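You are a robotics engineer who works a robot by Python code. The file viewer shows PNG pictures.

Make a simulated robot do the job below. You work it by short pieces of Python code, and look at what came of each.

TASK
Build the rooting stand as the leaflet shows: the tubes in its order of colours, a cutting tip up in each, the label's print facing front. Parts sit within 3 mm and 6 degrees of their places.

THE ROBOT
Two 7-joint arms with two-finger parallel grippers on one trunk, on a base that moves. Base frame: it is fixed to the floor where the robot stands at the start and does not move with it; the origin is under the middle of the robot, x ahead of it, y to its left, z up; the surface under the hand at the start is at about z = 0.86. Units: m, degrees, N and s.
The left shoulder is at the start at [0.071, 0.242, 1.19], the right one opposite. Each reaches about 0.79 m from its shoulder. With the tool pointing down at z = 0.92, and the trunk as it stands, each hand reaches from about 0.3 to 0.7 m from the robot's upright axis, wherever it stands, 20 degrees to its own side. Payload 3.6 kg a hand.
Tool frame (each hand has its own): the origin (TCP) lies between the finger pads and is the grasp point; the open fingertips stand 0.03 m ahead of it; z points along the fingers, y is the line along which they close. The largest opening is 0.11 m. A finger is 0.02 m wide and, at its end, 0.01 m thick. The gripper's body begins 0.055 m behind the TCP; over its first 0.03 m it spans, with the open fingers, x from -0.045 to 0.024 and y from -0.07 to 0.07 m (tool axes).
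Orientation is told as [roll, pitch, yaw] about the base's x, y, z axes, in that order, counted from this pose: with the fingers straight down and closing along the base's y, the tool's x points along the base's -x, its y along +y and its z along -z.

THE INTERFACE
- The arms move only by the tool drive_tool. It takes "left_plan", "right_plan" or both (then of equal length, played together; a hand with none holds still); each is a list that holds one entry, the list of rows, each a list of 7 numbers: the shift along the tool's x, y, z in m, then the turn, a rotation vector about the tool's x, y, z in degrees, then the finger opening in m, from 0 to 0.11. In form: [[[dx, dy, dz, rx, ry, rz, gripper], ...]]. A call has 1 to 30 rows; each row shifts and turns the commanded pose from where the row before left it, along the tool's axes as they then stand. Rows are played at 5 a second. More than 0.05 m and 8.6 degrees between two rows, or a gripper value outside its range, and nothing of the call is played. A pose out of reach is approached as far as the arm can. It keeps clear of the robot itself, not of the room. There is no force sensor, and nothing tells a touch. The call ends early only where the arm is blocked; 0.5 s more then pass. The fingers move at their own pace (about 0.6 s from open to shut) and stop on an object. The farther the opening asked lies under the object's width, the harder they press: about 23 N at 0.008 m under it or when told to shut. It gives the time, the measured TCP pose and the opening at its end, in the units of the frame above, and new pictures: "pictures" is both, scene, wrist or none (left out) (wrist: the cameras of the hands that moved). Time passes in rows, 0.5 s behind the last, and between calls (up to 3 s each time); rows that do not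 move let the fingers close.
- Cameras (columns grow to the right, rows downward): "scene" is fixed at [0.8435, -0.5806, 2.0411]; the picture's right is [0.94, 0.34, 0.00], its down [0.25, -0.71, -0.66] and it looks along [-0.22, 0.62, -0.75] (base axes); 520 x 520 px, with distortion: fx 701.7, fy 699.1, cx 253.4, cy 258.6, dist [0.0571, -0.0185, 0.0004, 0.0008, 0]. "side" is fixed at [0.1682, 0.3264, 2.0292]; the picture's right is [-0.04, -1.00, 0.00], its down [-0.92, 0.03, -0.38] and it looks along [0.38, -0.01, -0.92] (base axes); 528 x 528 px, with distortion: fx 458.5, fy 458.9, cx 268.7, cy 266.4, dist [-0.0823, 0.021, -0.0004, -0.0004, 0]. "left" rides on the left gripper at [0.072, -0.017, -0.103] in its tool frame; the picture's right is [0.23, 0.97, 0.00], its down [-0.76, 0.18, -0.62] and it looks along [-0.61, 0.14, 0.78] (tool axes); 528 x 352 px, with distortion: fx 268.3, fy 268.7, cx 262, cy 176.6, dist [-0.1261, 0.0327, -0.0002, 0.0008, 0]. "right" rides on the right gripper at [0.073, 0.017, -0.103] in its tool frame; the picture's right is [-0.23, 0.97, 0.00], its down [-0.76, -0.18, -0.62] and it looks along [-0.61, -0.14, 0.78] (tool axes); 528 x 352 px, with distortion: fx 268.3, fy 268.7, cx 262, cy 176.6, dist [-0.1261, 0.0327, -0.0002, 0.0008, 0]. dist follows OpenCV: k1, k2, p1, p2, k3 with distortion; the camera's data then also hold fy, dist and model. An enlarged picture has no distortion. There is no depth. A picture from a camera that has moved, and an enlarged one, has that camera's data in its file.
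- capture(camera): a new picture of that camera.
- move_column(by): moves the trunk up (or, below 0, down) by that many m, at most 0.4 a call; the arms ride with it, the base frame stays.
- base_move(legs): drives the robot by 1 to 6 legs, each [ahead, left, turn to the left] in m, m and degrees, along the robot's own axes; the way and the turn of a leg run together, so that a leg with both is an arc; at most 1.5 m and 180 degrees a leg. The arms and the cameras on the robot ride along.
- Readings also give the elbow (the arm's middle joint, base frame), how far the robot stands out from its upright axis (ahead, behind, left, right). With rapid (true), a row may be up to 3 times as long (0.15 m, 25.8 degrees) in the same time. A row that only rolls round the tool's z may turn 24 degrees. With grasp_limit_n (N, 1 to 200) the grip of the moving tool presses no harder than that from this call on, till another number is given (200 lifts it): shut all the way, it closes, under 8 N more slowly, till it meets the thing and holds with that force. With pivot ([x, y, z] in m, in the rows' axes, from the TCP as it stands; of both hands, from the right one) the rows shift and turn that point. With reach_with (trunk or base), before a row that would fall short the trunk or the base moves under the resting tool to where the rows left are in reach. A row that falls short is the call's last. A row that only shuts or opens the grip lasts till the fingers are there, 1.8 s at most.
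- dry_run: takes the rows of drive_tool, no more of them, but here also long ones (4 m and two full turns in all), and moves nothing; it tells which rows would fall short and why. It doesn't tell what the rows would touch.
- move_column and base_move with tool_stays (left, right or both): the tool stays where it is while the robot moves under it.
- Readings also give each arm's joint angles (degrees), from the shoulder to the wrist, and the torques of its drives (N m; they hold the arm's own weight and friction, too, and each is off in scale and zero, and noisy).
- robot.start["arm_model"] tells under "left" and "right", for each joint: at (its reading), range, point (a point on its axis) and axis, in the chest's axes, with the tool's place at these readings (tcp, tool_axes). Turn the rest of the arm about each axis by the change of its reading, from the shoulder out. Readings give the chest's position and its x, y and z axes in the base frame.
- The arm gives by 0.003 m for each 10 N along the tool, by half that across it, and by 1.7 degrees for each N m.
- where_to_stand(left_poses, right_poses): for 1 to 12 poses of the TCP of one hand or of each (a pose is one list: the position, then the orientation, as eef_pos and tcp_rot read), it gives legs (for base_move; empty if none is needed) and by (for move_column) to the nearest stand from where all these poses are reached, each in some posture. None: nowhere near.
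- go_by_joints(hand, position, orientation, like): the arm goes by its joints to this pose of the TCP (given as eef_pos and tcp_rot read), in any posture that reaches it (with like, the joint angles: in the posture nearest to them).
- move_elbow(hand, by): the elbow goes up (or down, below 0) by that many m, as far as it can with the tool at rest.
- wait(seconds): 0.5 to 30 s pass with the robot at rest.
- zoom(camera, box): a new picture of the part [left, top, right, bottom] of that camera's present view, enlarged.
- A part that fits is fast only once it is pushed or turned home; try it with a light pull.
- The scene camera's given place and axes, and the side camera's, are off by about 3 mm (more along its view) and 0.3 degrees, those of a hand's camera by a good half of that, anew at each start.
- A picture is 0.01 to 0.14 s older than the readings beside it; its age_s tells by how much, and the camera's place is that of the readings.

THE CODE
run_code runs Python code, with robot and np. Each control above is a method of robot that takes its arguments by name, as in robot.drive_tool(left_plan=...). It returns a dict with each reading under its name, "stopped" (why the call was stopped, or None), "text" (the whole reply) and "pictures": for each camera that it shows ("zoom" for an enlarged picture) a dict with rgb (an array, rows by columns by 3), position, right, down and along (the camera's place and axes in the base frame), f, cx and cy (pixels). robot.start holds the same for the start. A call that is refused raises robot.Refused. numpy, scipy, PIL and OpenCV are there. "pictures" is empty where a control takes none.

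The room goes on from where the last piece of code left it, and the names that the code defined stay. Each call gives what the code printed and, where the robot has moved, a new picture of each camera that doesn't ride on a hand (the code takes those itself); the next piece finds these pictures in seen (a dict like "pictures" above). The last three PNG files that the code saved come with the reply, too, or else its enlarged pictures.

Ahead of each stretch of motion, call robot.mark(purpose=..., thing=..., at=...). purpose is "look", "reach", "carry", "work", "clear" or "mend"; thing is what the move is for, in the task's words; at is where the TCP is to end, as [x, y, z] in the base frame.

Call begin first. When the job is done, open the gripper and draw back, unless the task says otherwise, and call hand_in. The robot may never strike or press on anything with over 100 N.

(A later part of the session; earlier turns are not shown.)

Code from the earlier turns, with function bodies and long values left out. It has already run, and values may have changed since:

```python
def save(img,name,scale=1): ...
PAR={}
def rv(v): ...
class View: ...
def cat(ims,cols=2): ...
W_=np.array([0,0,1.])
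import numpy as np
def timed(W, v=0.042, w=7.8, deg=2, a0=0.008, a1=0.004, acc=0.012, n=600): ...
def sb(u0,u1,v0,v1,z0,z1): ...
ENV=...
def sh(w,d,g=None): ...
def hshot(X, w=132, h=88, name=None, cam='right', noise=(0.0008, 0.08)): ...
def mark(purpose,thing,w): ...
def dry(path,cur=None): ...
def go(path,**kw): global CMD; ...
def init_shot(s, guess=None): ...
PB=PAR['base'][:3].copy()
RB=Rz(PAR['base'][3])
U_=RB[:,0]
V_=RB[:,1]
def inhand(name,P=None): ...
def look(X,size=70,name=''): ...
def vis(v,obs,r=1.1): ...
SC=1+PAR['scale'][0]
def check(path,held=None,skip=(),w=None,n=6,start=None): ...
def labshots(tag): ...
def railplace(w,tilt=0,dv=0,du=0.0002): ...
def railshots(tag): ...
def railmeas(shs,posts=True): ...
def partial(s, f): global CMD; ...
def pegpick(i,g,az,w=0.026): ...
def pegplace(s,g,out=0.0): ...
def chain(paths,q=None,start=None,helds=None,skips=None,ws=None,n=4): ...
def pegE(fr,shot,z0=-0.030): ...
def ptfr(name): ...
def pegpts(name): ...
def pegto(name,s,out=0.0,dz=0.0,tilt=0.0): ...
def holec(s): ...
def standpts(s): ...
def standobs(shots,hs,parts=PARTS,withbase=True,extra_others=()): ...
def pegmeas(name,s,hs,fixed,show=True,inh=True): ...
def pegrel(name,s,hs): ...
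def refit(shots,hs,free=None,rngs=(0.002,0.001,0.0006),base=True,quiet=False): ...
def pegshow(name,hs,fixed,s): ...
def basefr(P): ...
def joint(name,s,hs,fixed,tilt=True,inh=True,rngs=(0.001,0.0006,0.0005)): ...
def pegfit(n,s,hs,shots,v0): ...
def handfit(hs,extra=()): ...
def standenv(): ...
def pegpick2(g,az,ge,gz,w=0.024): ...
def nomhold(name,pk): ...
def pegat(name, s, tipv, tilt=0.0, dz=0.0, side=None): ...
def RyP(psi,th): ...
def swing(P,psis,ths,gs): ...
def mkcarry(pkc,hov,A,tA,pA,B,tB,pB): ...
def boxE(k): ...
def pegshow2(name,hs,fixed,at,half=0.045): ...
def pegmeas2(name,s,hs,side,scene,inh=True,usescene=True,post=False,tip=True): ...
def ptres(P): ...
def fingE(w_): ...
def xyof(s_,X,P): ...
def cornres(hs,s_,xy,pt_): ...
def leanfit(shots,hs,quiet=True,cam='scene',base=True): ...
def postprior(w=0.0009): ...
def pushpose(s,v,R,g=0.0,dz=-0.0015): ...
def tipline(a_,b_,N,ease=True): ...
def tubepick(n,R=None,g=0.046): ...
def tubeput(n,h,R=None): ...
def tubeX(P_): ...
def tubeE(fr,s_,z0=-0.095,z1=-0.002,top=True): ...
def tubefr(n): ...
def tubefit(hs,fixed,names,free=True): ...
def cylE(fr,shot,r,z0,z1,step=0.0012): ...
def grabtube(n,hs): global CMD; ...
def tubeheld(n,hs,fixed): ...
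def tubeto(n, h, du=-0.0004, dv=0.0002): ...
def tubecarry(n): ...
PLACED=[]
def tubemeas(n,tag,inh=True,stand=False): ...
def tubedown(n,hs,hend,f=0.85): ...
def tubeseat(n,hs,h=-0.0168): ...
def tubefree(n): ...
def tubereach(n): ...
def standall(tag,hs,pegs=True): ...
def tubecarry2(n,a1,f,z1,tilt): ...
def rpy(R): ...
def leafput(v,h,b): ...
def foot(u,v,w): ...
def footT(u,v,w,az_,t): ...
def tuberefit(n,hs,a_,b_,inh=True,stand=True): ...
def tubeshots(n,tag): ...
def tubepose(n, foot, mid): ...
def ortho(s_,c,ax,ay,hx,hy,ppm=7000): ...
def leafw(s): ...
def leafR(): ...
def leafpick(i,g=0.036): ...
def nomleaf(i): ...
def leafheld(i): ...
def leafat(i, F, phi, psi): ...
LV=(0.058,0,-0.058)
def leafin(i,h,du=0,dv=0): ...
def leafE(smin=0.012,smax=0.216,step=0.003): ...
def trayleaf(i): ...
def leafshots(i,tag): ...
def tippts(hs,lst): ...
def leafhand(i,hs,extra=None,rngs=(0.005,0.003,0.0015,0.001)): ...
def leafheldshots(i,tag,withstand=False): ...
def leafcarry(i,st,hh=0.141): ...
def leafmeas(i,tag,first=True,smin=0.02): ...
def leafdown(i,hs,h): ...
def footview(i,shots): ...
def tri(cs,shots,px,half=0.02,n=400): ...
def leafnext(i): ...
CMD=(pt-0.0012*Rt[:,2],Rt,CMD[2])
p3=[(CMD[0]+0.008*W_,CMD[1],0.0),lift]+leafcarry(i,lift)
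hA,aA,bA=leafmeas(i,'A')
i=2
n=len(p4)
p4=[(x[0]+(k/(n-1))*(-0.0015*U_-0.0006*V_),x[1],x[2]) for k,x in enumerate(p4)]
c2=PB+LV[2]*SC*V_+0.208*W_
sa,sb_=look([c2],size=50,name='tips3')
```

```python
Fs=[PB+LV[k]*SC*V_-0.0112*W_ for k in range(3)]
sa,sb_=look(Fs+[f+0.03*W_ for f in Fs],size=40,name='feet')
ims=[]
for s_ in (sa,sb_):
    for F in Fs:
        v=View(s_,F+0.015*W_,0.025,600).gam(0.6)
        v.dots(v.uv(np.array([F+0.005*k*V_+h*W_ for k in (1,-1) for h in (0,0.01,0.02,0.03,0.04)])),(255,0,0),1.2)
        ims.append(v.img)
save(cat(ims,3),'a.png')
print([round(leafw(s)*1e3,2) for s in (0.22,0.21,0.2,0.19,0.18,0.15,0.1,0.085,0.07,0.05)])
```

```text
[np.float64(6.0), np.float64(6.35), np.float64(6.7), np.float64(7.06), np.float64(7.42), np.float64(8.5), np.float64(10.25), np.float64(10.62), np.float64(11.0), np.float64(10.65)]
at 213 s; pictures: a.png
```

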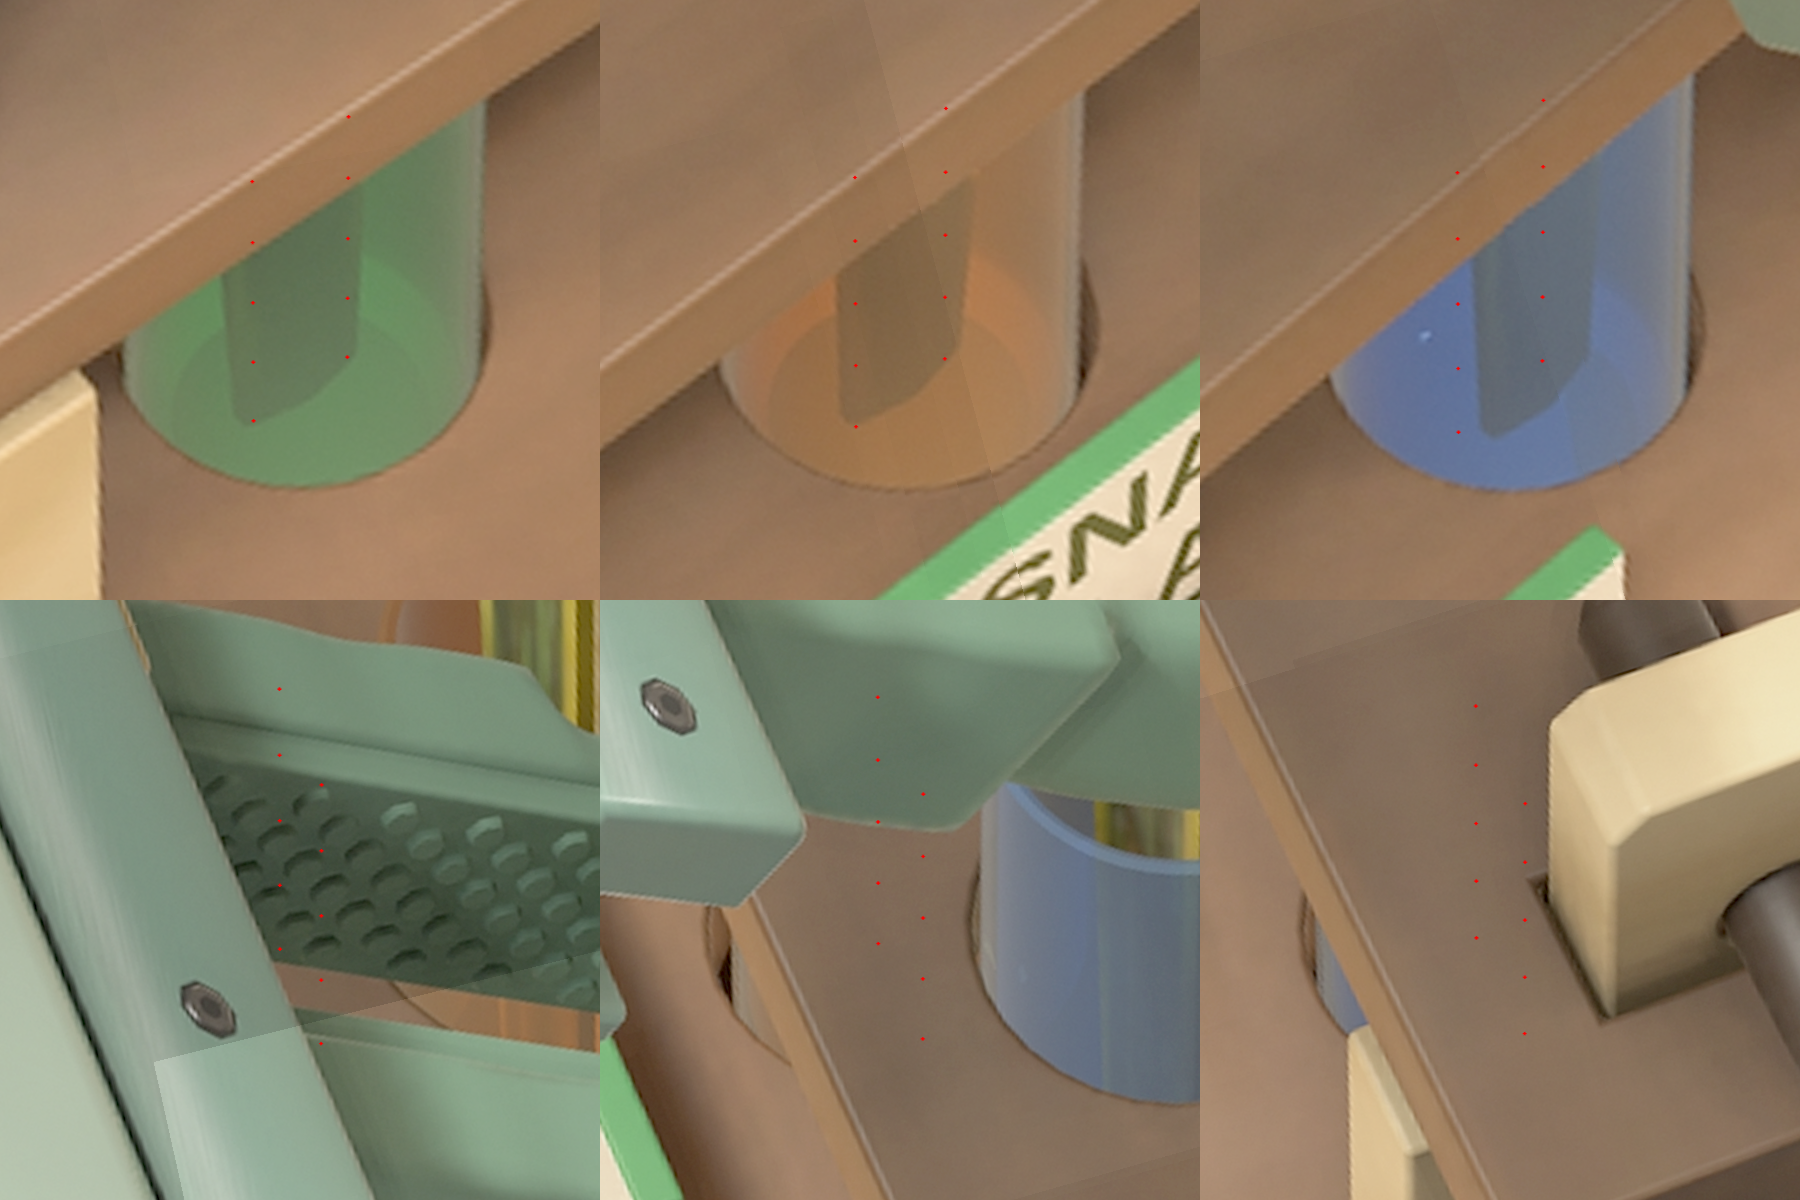

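```python
i=2
d=0.0023*U_+0.0016*V_
s0=(CMD[0]+0.4*d+0.0015*W_,CMD[1],0.0); s1=(CMD[0]+d+0.0012*W_,CMD[1],0.0); s2=(CMD[0]+d-0.0003*W_,CMD[1],0.0)
mark('carry','cutting',s2); go([s0,s1,s2])
sa,sb_=look([Fs[2],Fs[2]+0.03*W_,c2],size=40,name='feet2')
v=View(sa,Fs[2]+0.015*W_,0.025,600).gam(0.6); v.dots(v.uv(np.array([Fs[2]+0.005*k*V_+h*W_ for k in (1,-1) for h in (0,0.01,0.02,0.03,0.04)])),(255,0,0),1.2)
save(cat([v.img]+[View(s_,c2,0.03,600).gam().img for s_ in (sa,sb_)],3),'a.png')
```

```text
t=213.7 stopped=None w=0.0206 reading-cmd mm [-1.7  0.2  0.6] deg [-0.23 -0.12 -0.06] q [76.4, 124.8, -82.9, 114.5, -147.4, 53.9, 57.3] tau [-0.13, 5.05, 7.09, -1.5, -0.74, -0.51, 0.02] chest z 1.1881
at 214 s; pictures: scene, side, a.png
```

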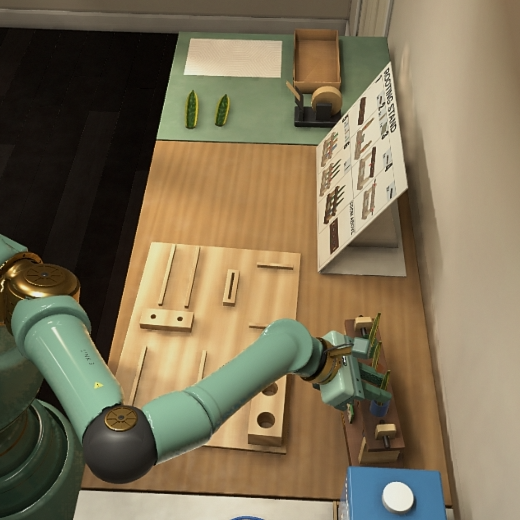

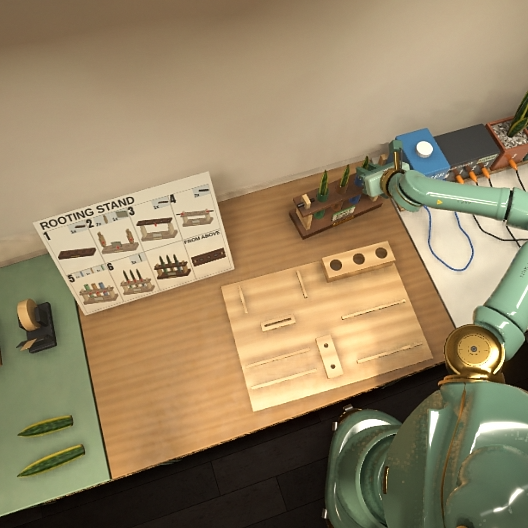

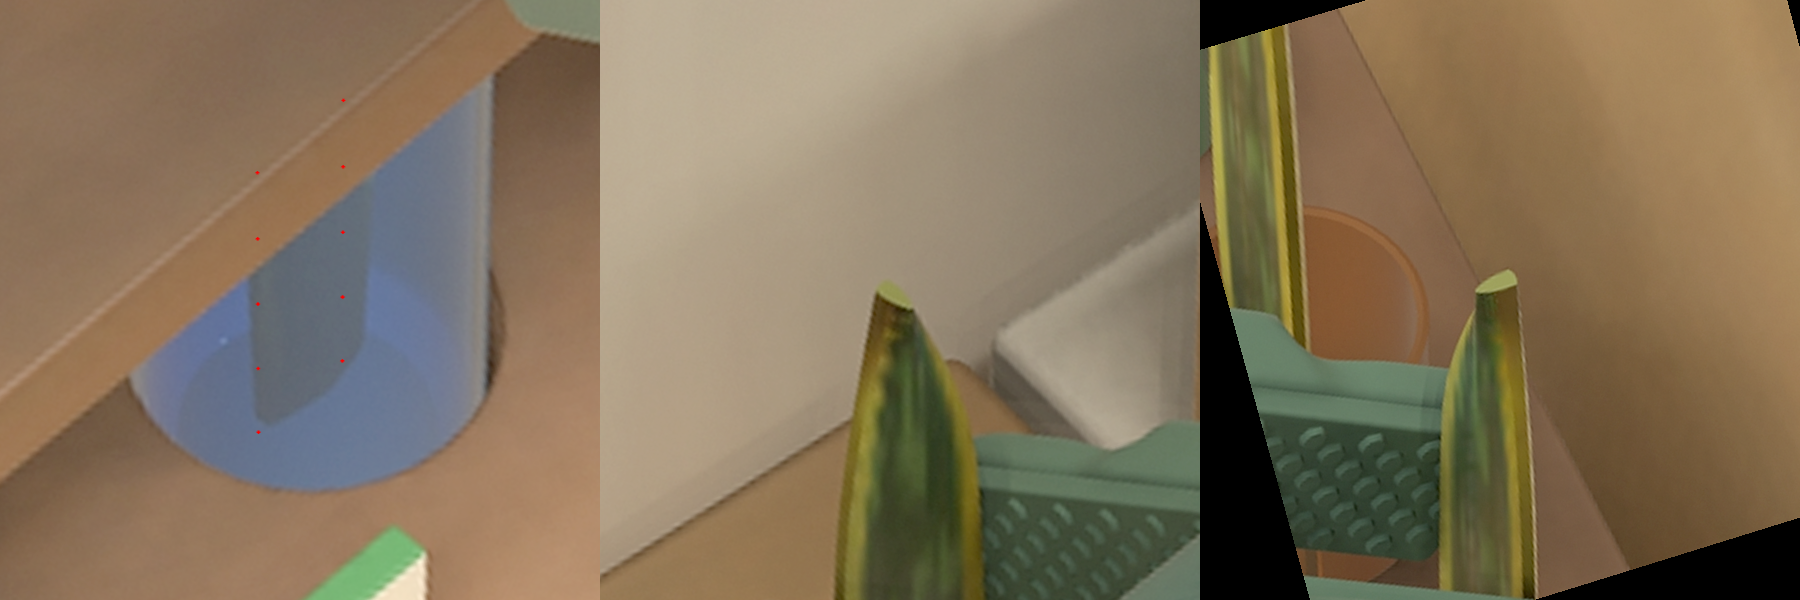

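```python
o=(CMD[0],CMD[1],0.036); mark('clear','cutting',o); go([o])
ENV['sleaf2']=sb(-0.018,0.018,LV[2]-0.012,LV[2]+0.012,0.124,0.213)
z=o[1][:,2]
e=(o[0]-0.075*z-0.11*U_-0.01*V_+0.0*W_,rv(np.radians(14)*V_)@o[1],0.07)
Wp=[o,sh(o,-0.028*z),sh(o,-0.06*z-0.012*U_),e]
p5=timed(Wp); check(p5,n=6); check(p5[3:],start=p5[2],n=6); print(dry(p5)); print(e[0],e[1][:,2],[round(x[2],3) for x in p5])
X=[PB+LV[k]*V_+h*W_ for k in (1,2) for h in (0.1,0.15,0.21)]
h=hshot(np.array(X),name='hRel2'); init_shot(h)
sa,sb_=look(X,size=70,name='rel2'); c=PB+0.16*W_+LV[2]*V_
save(cat([View(s_,c,0.08,600).gam().img for s_ in (h,sa,sb_)],3),'a.png')
```

```text
t=214.8 stopped=None w=0.0353 reading-cmd mm [-1.8 -0.   0.4] deg [-0.23 -0.12 -0.06] q [76.4, 124.8, -83.0, 114.5, -147.4, 53.9, 57.3] tau [-0.28, 5.0, 6.22, -0.98, -0.79, -0.5, 0.05] chest z 1.1881
rows 10 | clear: finger/sleaf2 5@0, finger/sleaf1 12@0, finger/sblue 22@0, finger/sorange 25@0, finger/rpostt 31@0, body/sleaf1 34@0
   joints: min margin 1 (J2, row 8), max err 0.0000, end [  92  146  -72  140 -130   86   29] m=1
rows 7 | clear: finger/sleaf2 15@0, finger/sleaf1 21@0
   joints: min margin 1 (J2, row 5), max err 0.0000, end [  92  146  -72  140 -130   86   29] m=1
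every row is in reach
[ 0.6815 -0.0319  1.1013] [ 0.5547  0.2329 -0.7988] [0.036, 0.036, 0.036, 0.039, 0.047, 0.054, 0.061, 0.065, 0.068, 0.07]
at 215 s; pictures: scene, side, a.png
```

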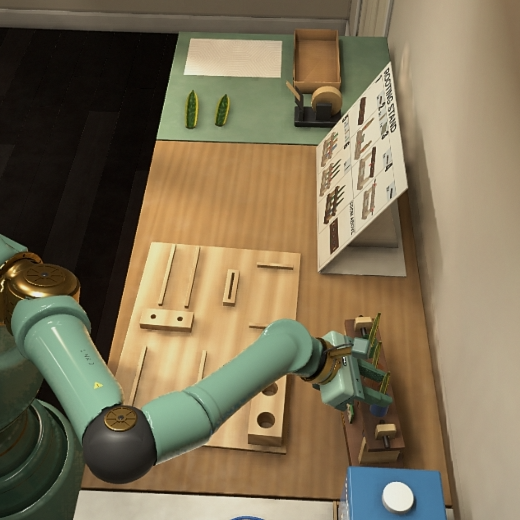

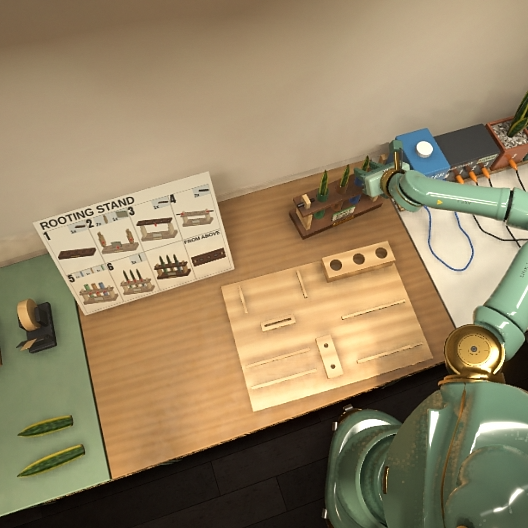

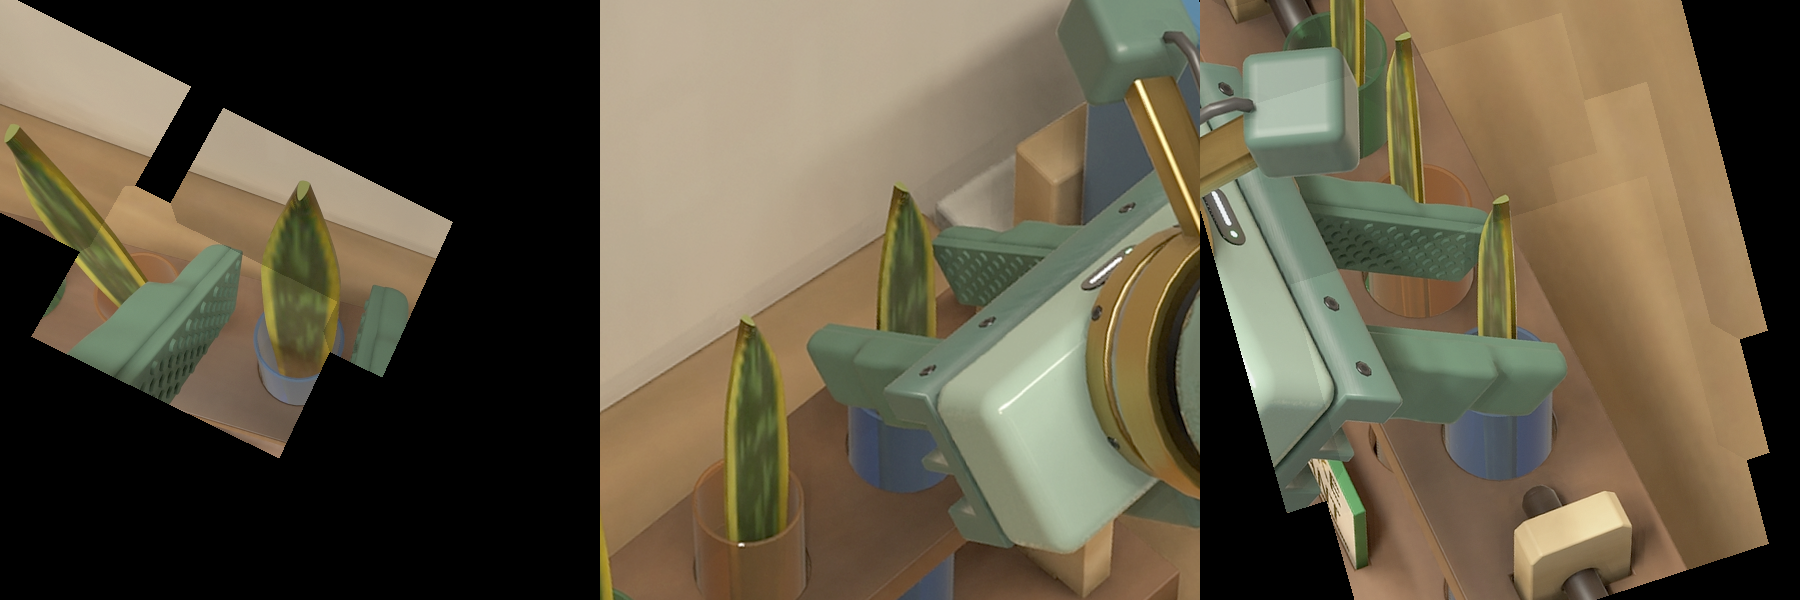

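```python
for ang,du,dw in ((45,0.17,0.02),(50,0.18,0.0),(40,0.16,0.01)):
    e=(o[0]-du*U_+dw*W_,rv(np.radians(ang)*V_)@o[1],0.07)
    Wp=[o,sh(o,-0.028*z),sh(o,-0.06*z-0.012*U_),e]
    p5=timed(Wp); print(ang,du,dw,e[0],e[1][:,2]); check(p5[3:],start=p5[2],n=6); print(dry(p5))
```

```text
45 0.17 0.02 [ 0.6761 -0.0238  1.0741] [ 0.0979  0.0362 -0.9945]
rows 10 | clear: finger/sleaf2 16@0, finger/sleaf1 22@0
   joints: min margin 11 (J2, row 3), max err 0.0000, end [  77  133  -68  121 -110  101   15] m=13
every row is in reach
50 0.18 0.0 [ 0.6669 -0.0278  1.0541] [ 0.0179  0.0017 -0.9998]
rows 10 | clear: finger/sleaf2 20@0, finger/sleaf1 25@0
   joints: min margin 11 (J2, row 2), max err 0.0000, end [  75  132  -71  121 -107  100   15] m=14
every row is in reach
40 0.16 0.01 [ 0.6853 -0.0199  1.0641] [ 0.1771  0.0703 -0.9817]
rows 9 | clear: finger/sleaf2 19@0, finger/sleaf1 24@0
   joints: min margin 11 (J2, row 2), max err 0.0000, end [  77  134  -70  123 -112   94   20] m=12
every row is in reach
at 215 s; pictures: scene, side
```

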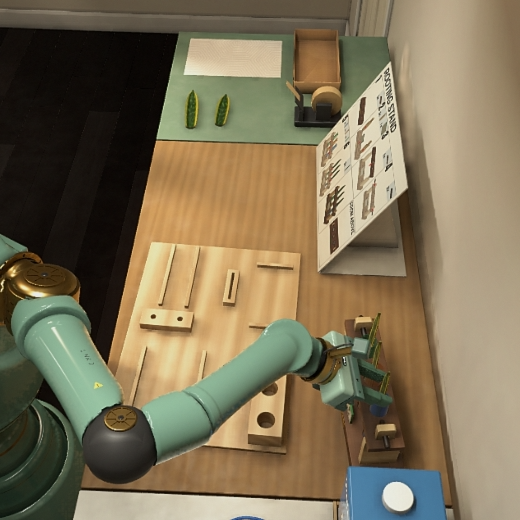

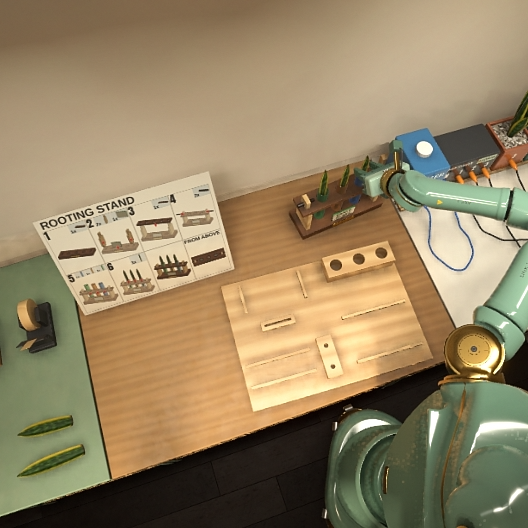

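```python
e=(o[0]-0.195*U_+0.01*W_,rv(np.radians(50)*V_)@o[1],0.08)
p5=timed([o,sh(o,-0.028*z),sh(o,-0.06*z-0.012*U_),e]); check(p5,n=5); check(p5[3:],start=p5[2],n=5)
print([round(x[2],3) for x in p5])
mark('clear','cutting',e); ok=go(p5)
X=[PB+v*V_+h*W_+u*U_ for v in (-0.13,-0.06,0,0.06,0.13) for h in (0.0,0.1,0.21) for u in (-0.04,0.04)]
sa,sb_=look(X,size=80,name='fin0'); c=PB+0.09*W_
save(cat([View(s_,c,0.16,900).gam().img for s_ in (sa,sb_)],2),'a.png')
```

```text
rows 13 | clear: finger/sleaf2 5@1, finger/sleaf1 12@1, finger/sblue 22@0, finger/sorange 25@0, finger/rpostt 31@0
   joints: min margin 10 (J2, row 6), max err 0.0000, end [  77  134  -70  124 -108  103   15] m=12
rows 10 | clear: finger/sleaf2 18@0, finger/sleaf1 24@0
   joints: min margin 10 (J2, row 3), max err 0.0000, end [  78  134  -70  124 -109  104   14] m=12
[0.036, 0.036, 0.036, 0.041, 0.047, 0.053, 0.06, 0.066, 0.07, 0.074, 0.077, 0.079, 0.08]
t=217.7 stopped=None w=0.0798 reading-cmd mm [-2.9  0.5 -0.2] deg [-0.17 -0.09  0.  ] q [60.9, 139.3, -66.3, 124.5, -94.2, 85.8, 18.5] tau [-1.2, 7.6, 5.36, -1.86, -0.22, -0.24, 0.01] chest z 1.1895
at 218 s; pictures: scene, side, a.png
```

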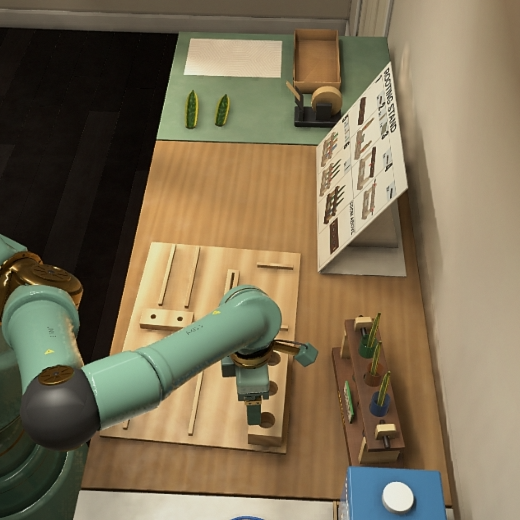

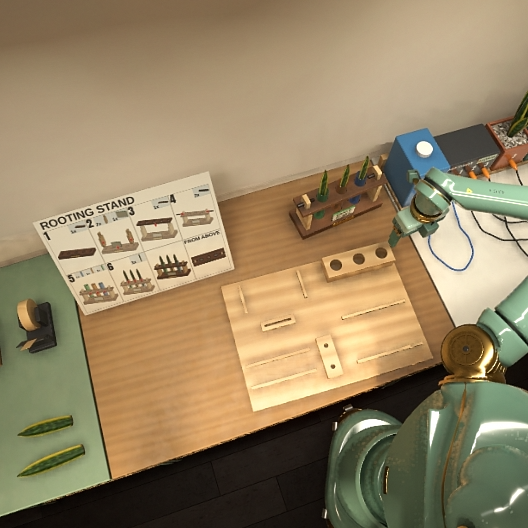

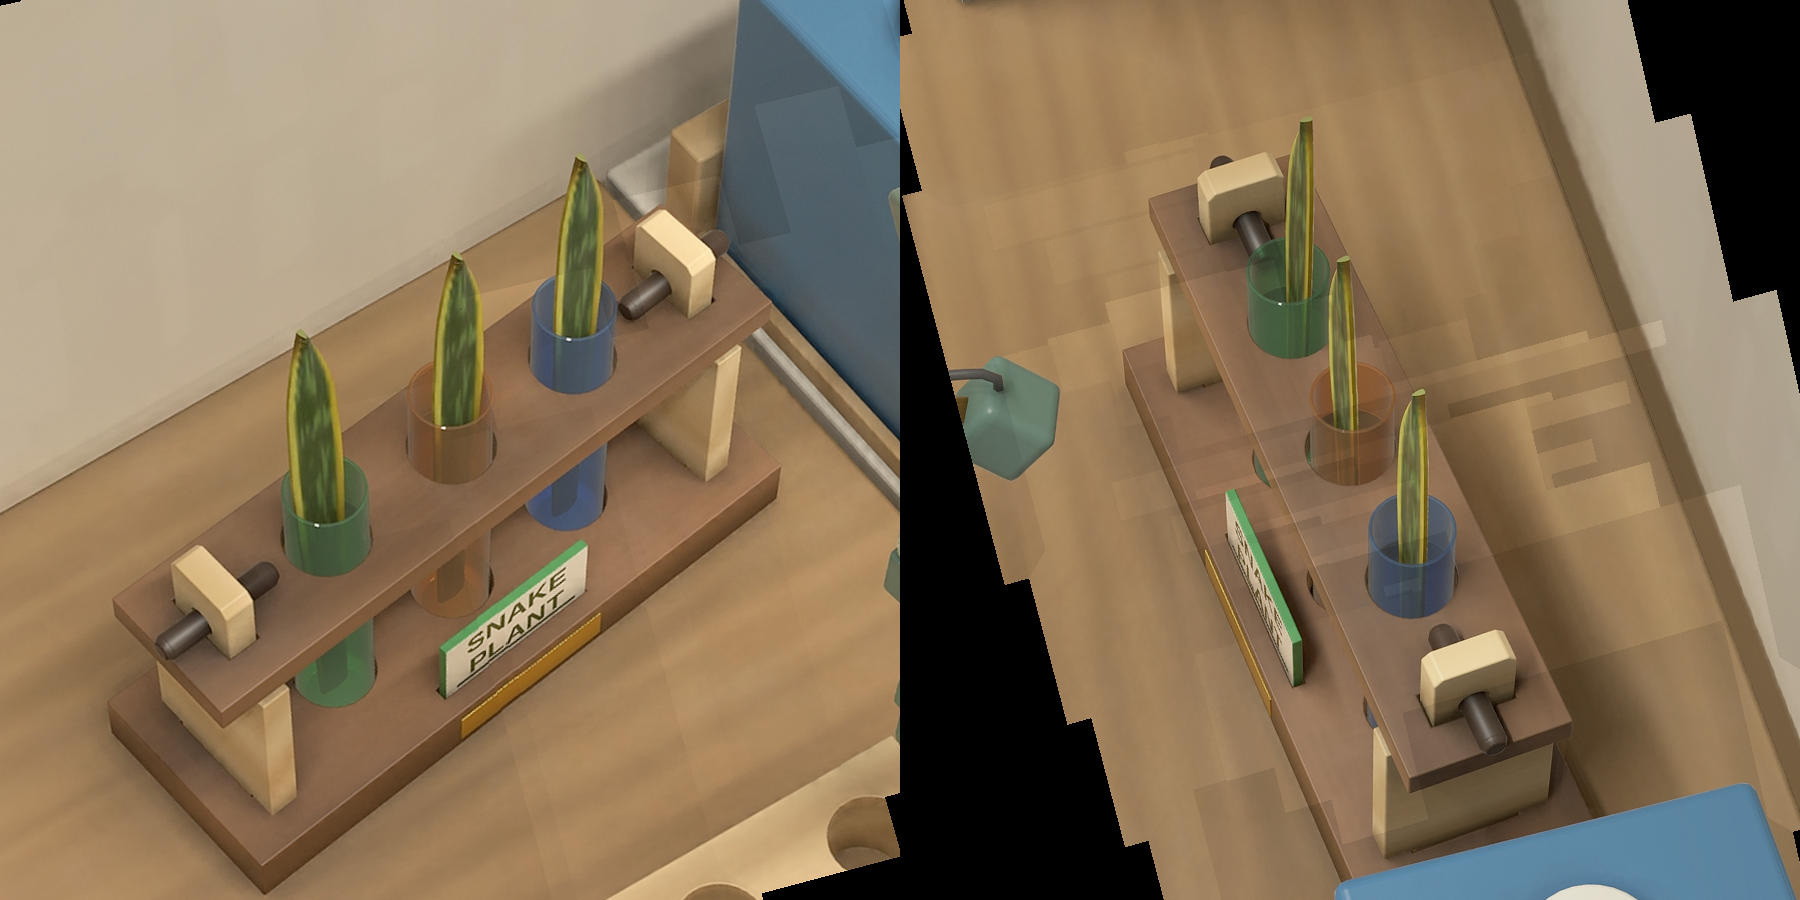

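```python
a_,b_,ob=standall('fin',None)
print('--- pegs')
try:
    pegfit('lpeg',1,None,(a_,b_),0.0); pegfit('rpeg',-1,None,(a_,b_),0.0)
except Exception as ex: print('pegfit',ex)
save(cat([vis(View(s_,PB+0.06*W_,0.15,900).gam(),ob,0.6).img for s_ in (a_,b_)],2),'a.png')
cs=[PB+LV[k]*SC*V_+0.208*W_ for k in range(3)]
sa,sb_=look(cs,size=50,name='tipsF')
save(cat([View(s_,c,0.02,400).gam().img for s_ in (sa,sb_) for c in cs],3),'b.png')
z1=robot.zoom(camera='side',box=[70,235,240,320])['pictures']['zoom']['rgb']
from PIL import Image
Image.fromarray(z1).resize((z1.shape[1]*3,z1.shape[0]*3),Image.LANCZOS).save('c.png')
```

```text
plate shift uvw mm [-0.13 -0.21 -0.01] yaw -0.418
Sfin      green      n= 83 med|e|=0.10 in=0.82
Cfin      green      n= 73 med|e|=0.10 in=0.95
Sfin      orange     n= 84 med|e|=0.08 in=0.87
Cfin      orange     n= 76 med|e|=0.07 in=0.89
Sfin      blue       n= 83 med|e|=0.05 in=0.98
Cfin      blue       n= 74 med|e|=0.05 in=0.96
rpost [0.45 0.43 0.64] [ 0.18 -0.02  0.41]
lpost [-0.03  0.49  0.65] [ 0.15 -0.05 -0.25]
slabel [-0.05 -0.37  0.13] [-0.04  0.08  0.04]
srail [ 0.13 -0.18  0.45] [ 0.04  0.1  -0.06]
sgreen [-0.83  0.1   0.43] [ 0.7   0.57 -0.3 ]
sorange [ 0.62 -0.38  0.43] [ 0.2  -0.03 -0.06]
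sblue [-0.18  0.1   0.37] [ 0.12 -0.07 -0.  ]
--- pegs
Sfin      lpeg       n= 60 med|e|=0.07 in=0.88
Cfin      lpeg       n= 45 med|e|=0.14 in=0.89
lpeg [ 0.2  -1.23 -0.21] [ 0.03 -0.   -0.21]
outer end - hole [ 0.32 23.47 -1.55]
Sfin      rpeg       n= 55 med|e|=0.10 in=0.78
Cfin      rpeg       n= 56 med|e|=0.14 in=0.91
rpeg [ 0.31 -0.24  0.96] [0.13 0.   0.9 ]
outer end - hole [ -0.1  -25.29  -0.37]
at 218 s; pictures: a.png, b.png, c.png
```

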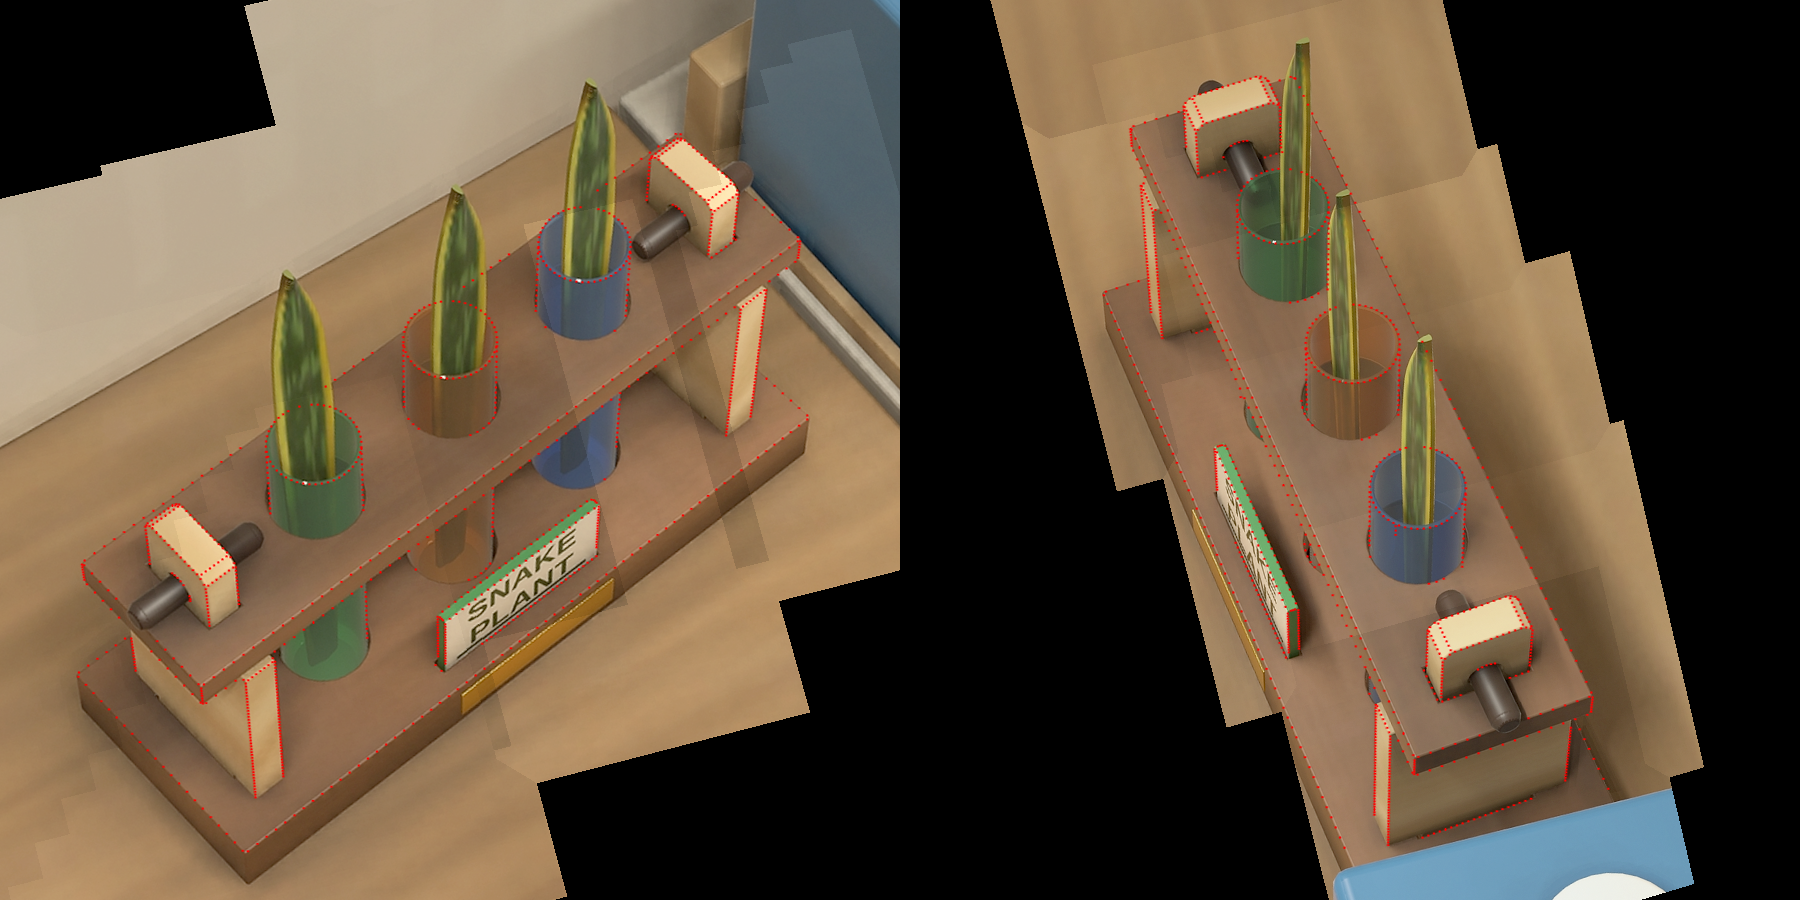

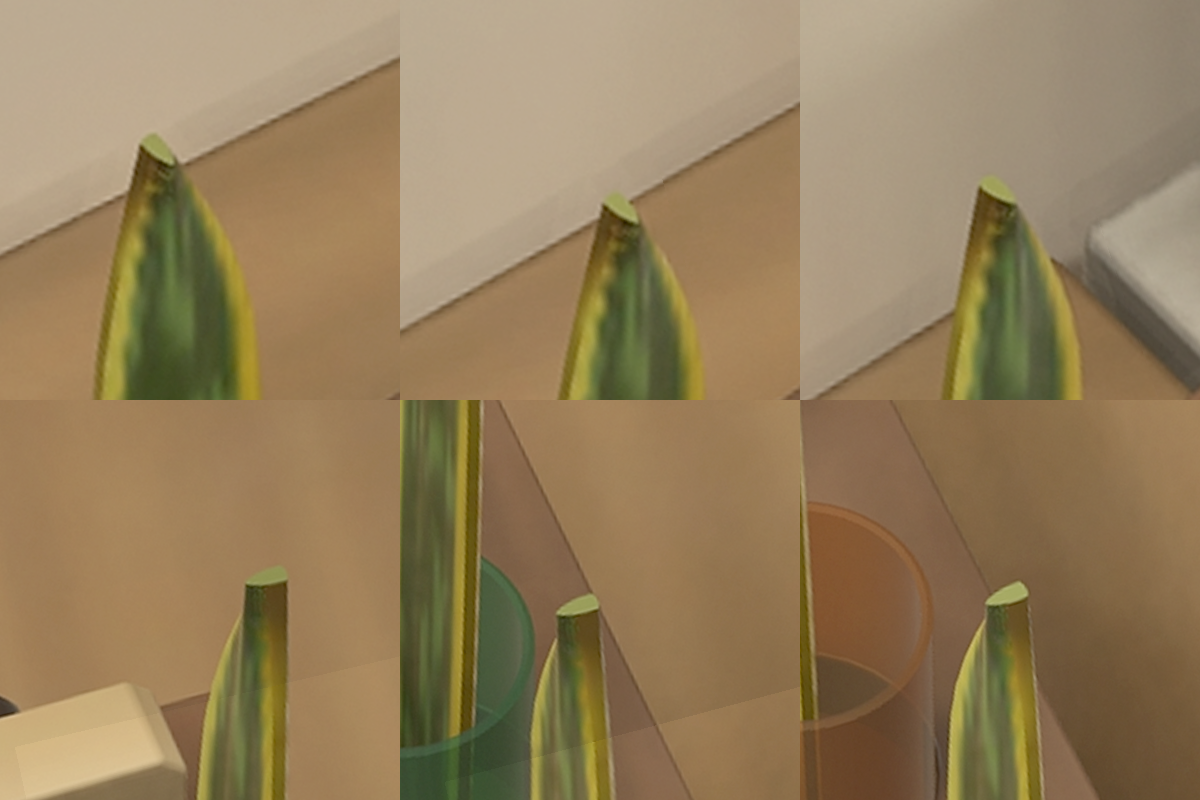

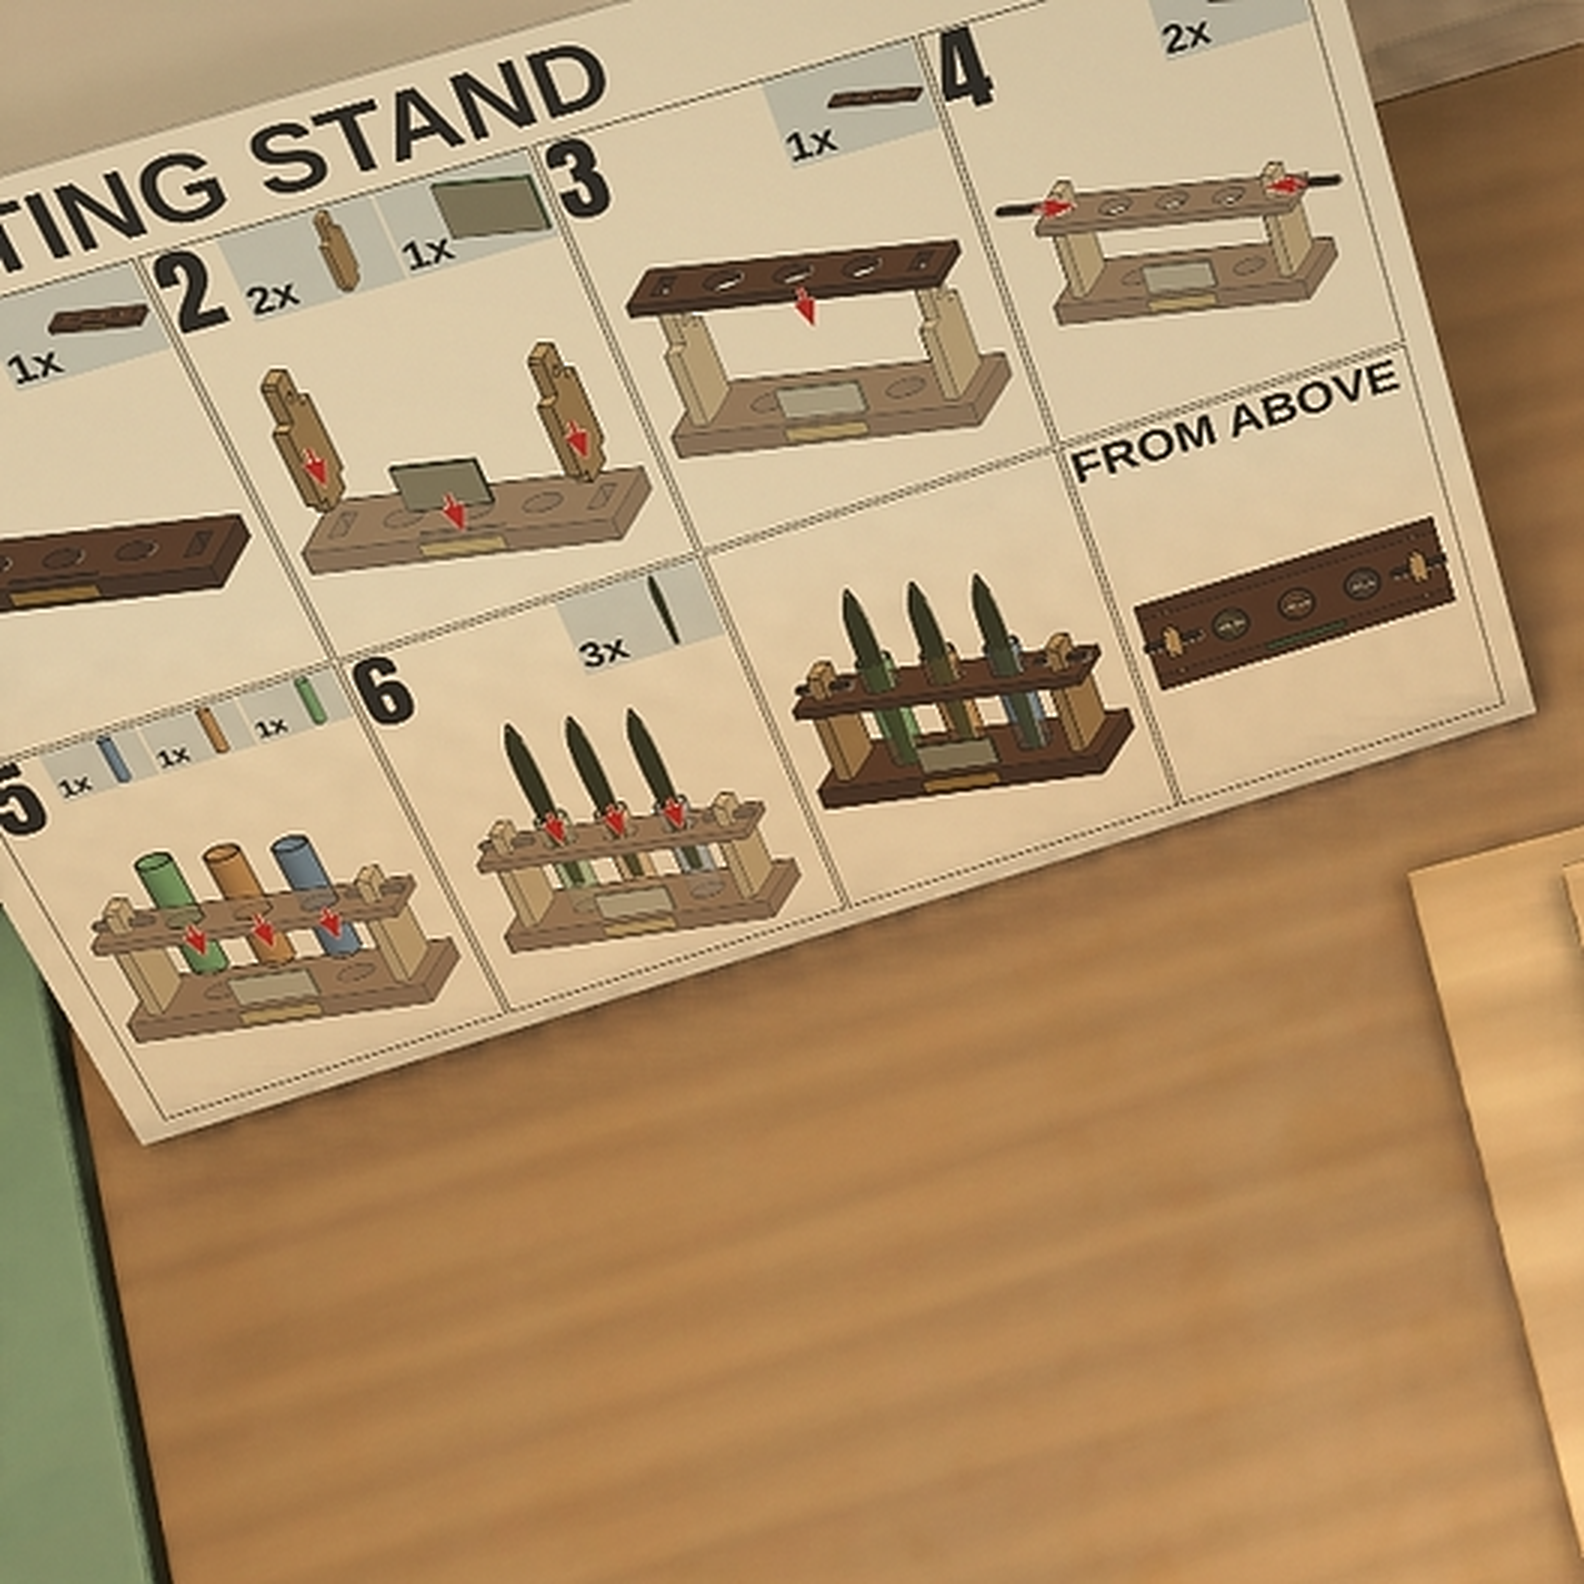

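```python
px=[[(157,150),(267,177)],[(220,209),(178,205)],[(197,191),(207,194)]]
for k in range(3):
    p,e_=tri(cs[k],(sa,sb_),px[k]); print(k,'tip uvw',((p-PB-LV[k]*SC*V_)@RB*1e3).round(1),e_)
Fs=[PB+LV[k]*SC*V_-0.0112*W_ for k in range(3)]
fa,fb=look(Fs+[f+0.03*W_ for f in Fs]+[f+0.136*W_ for f in Fs],size=40,name='feetF')
ims=[]
for F in Fs:
    v=View(fa,F+0.015*W_,0.025,600).gam(0.6)
    v.dots(v.uv(np.array([F+0.006*k*V_+h*W_ for k in (1,-1) for h in (0,0.01,0.02,0.03,0.04)])),(255,0,0),1.2); ims.append(v.img)
for F in Fs:
    v=View(fb,F+0.136*W_,0.025,600).gam(0.8)
    v.dots(v.uv(np.array([F+0.0106*k*V_+0.136*W_ for k in (1,0,-1)])),(255,0,0),1.5); ims.append(v.img)
save(cat(ims,3),'a.png')
```

```text
0 tip uvw [  7.1  -0.1 208.7] [0.0203]
1 tip uvw [ -2.6  -0.3 208.8] [0.0883]
2 tip uvw [  0.6  -0.1 208.8] [0.0969]
at 218 s; pictures: a.png
```

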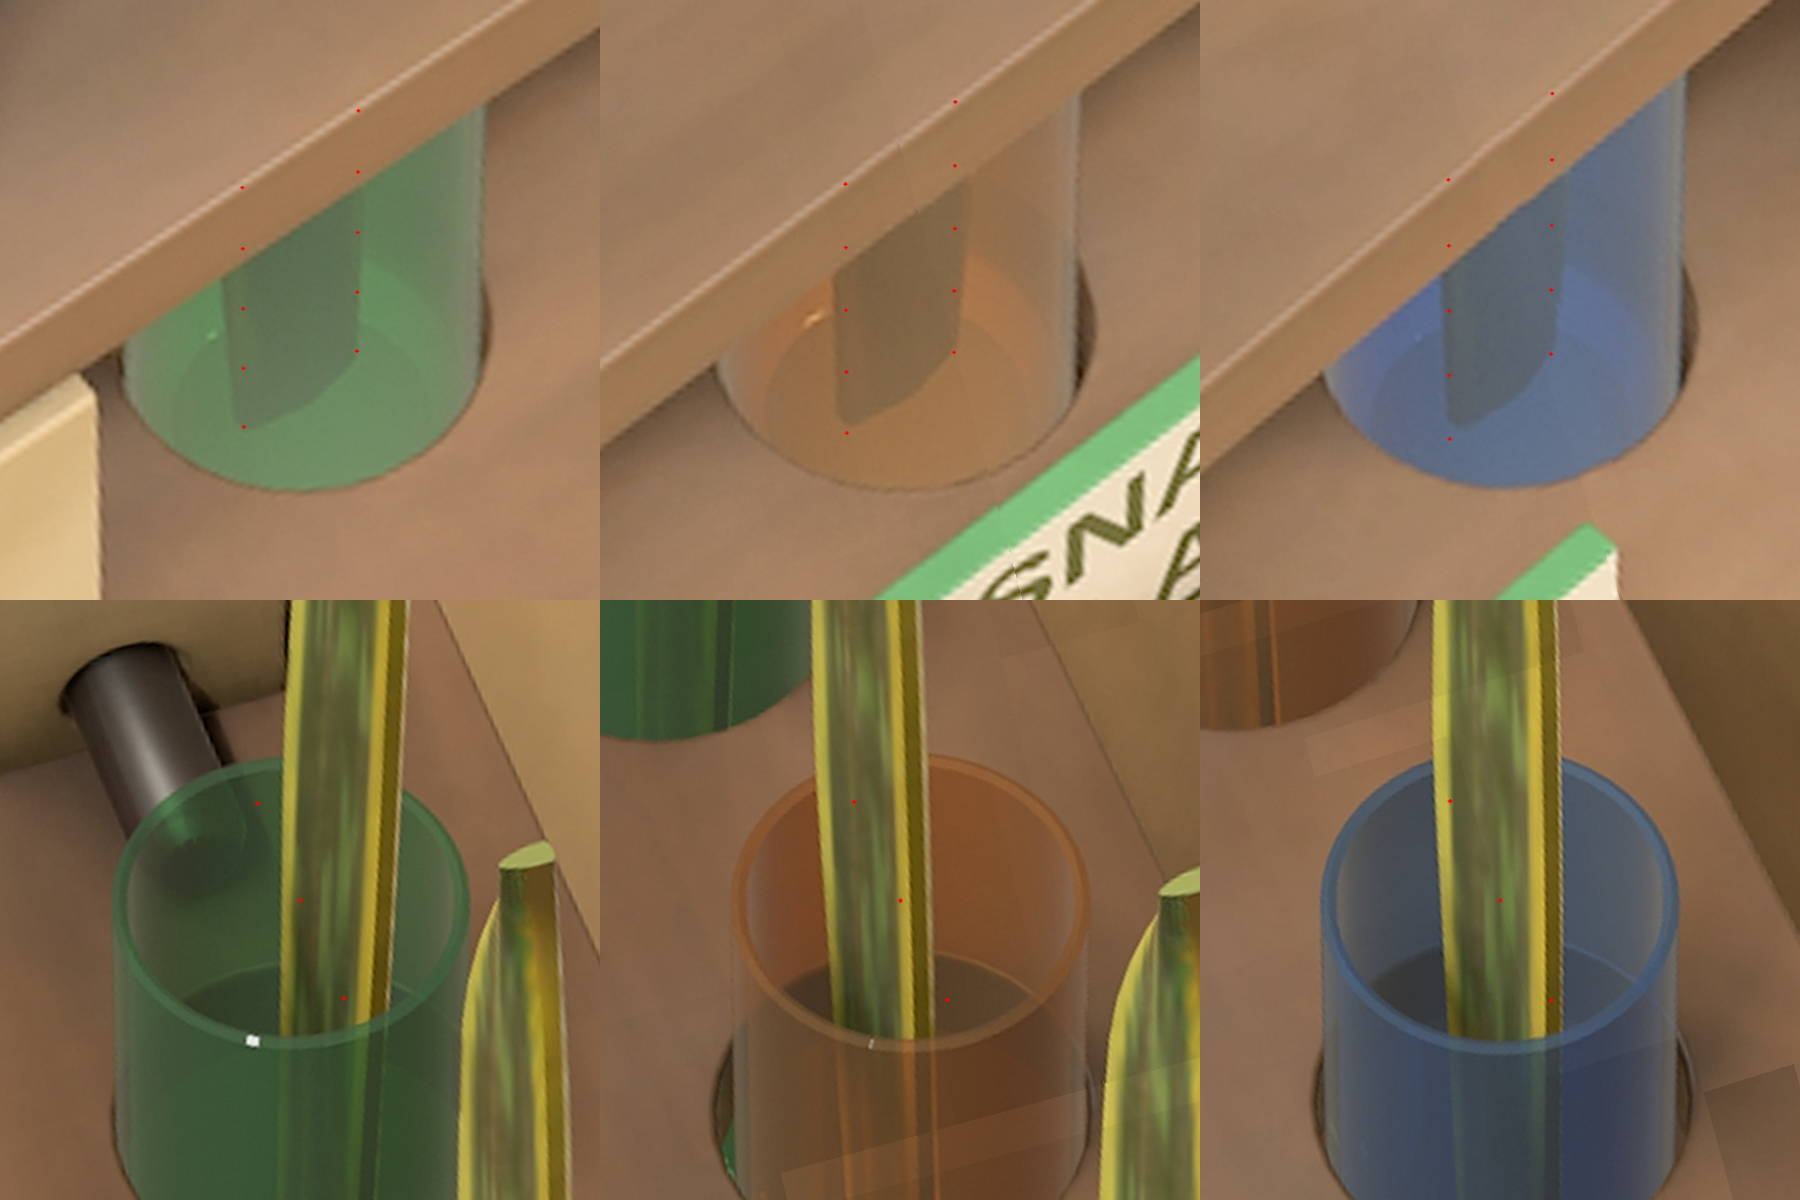

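```python
for k in range(3): print(inhand('hl%d'%k))
```

```text
(array([[-0.6258,  0.0419,  0.7788],
       [ 0.0631,  0.998 , -0.003 ],
       [-0.7774,  0.0473, -0.6272]]), array([ 0.0421, -0.0003, -0.0065]))
(array([[-0.6277,  0.0253,  0.7781],
       [ 0.0433,  0.9991,  0.0025],
       [-0.7773,  0.0353, -0.6282]]), array([ 0.0418, -0.0002, -0.0078]))
(array([[-0.6281,  0.0551,  0.7762],
       [ 0.0841,  0.9965, -0.0027],
       [-0.7736,  0.0636, -0.6305]]), array([ 0.041 , -0.0005, -0.007 ]))
at 218 s; pictures: none, as the robot has not moved
```

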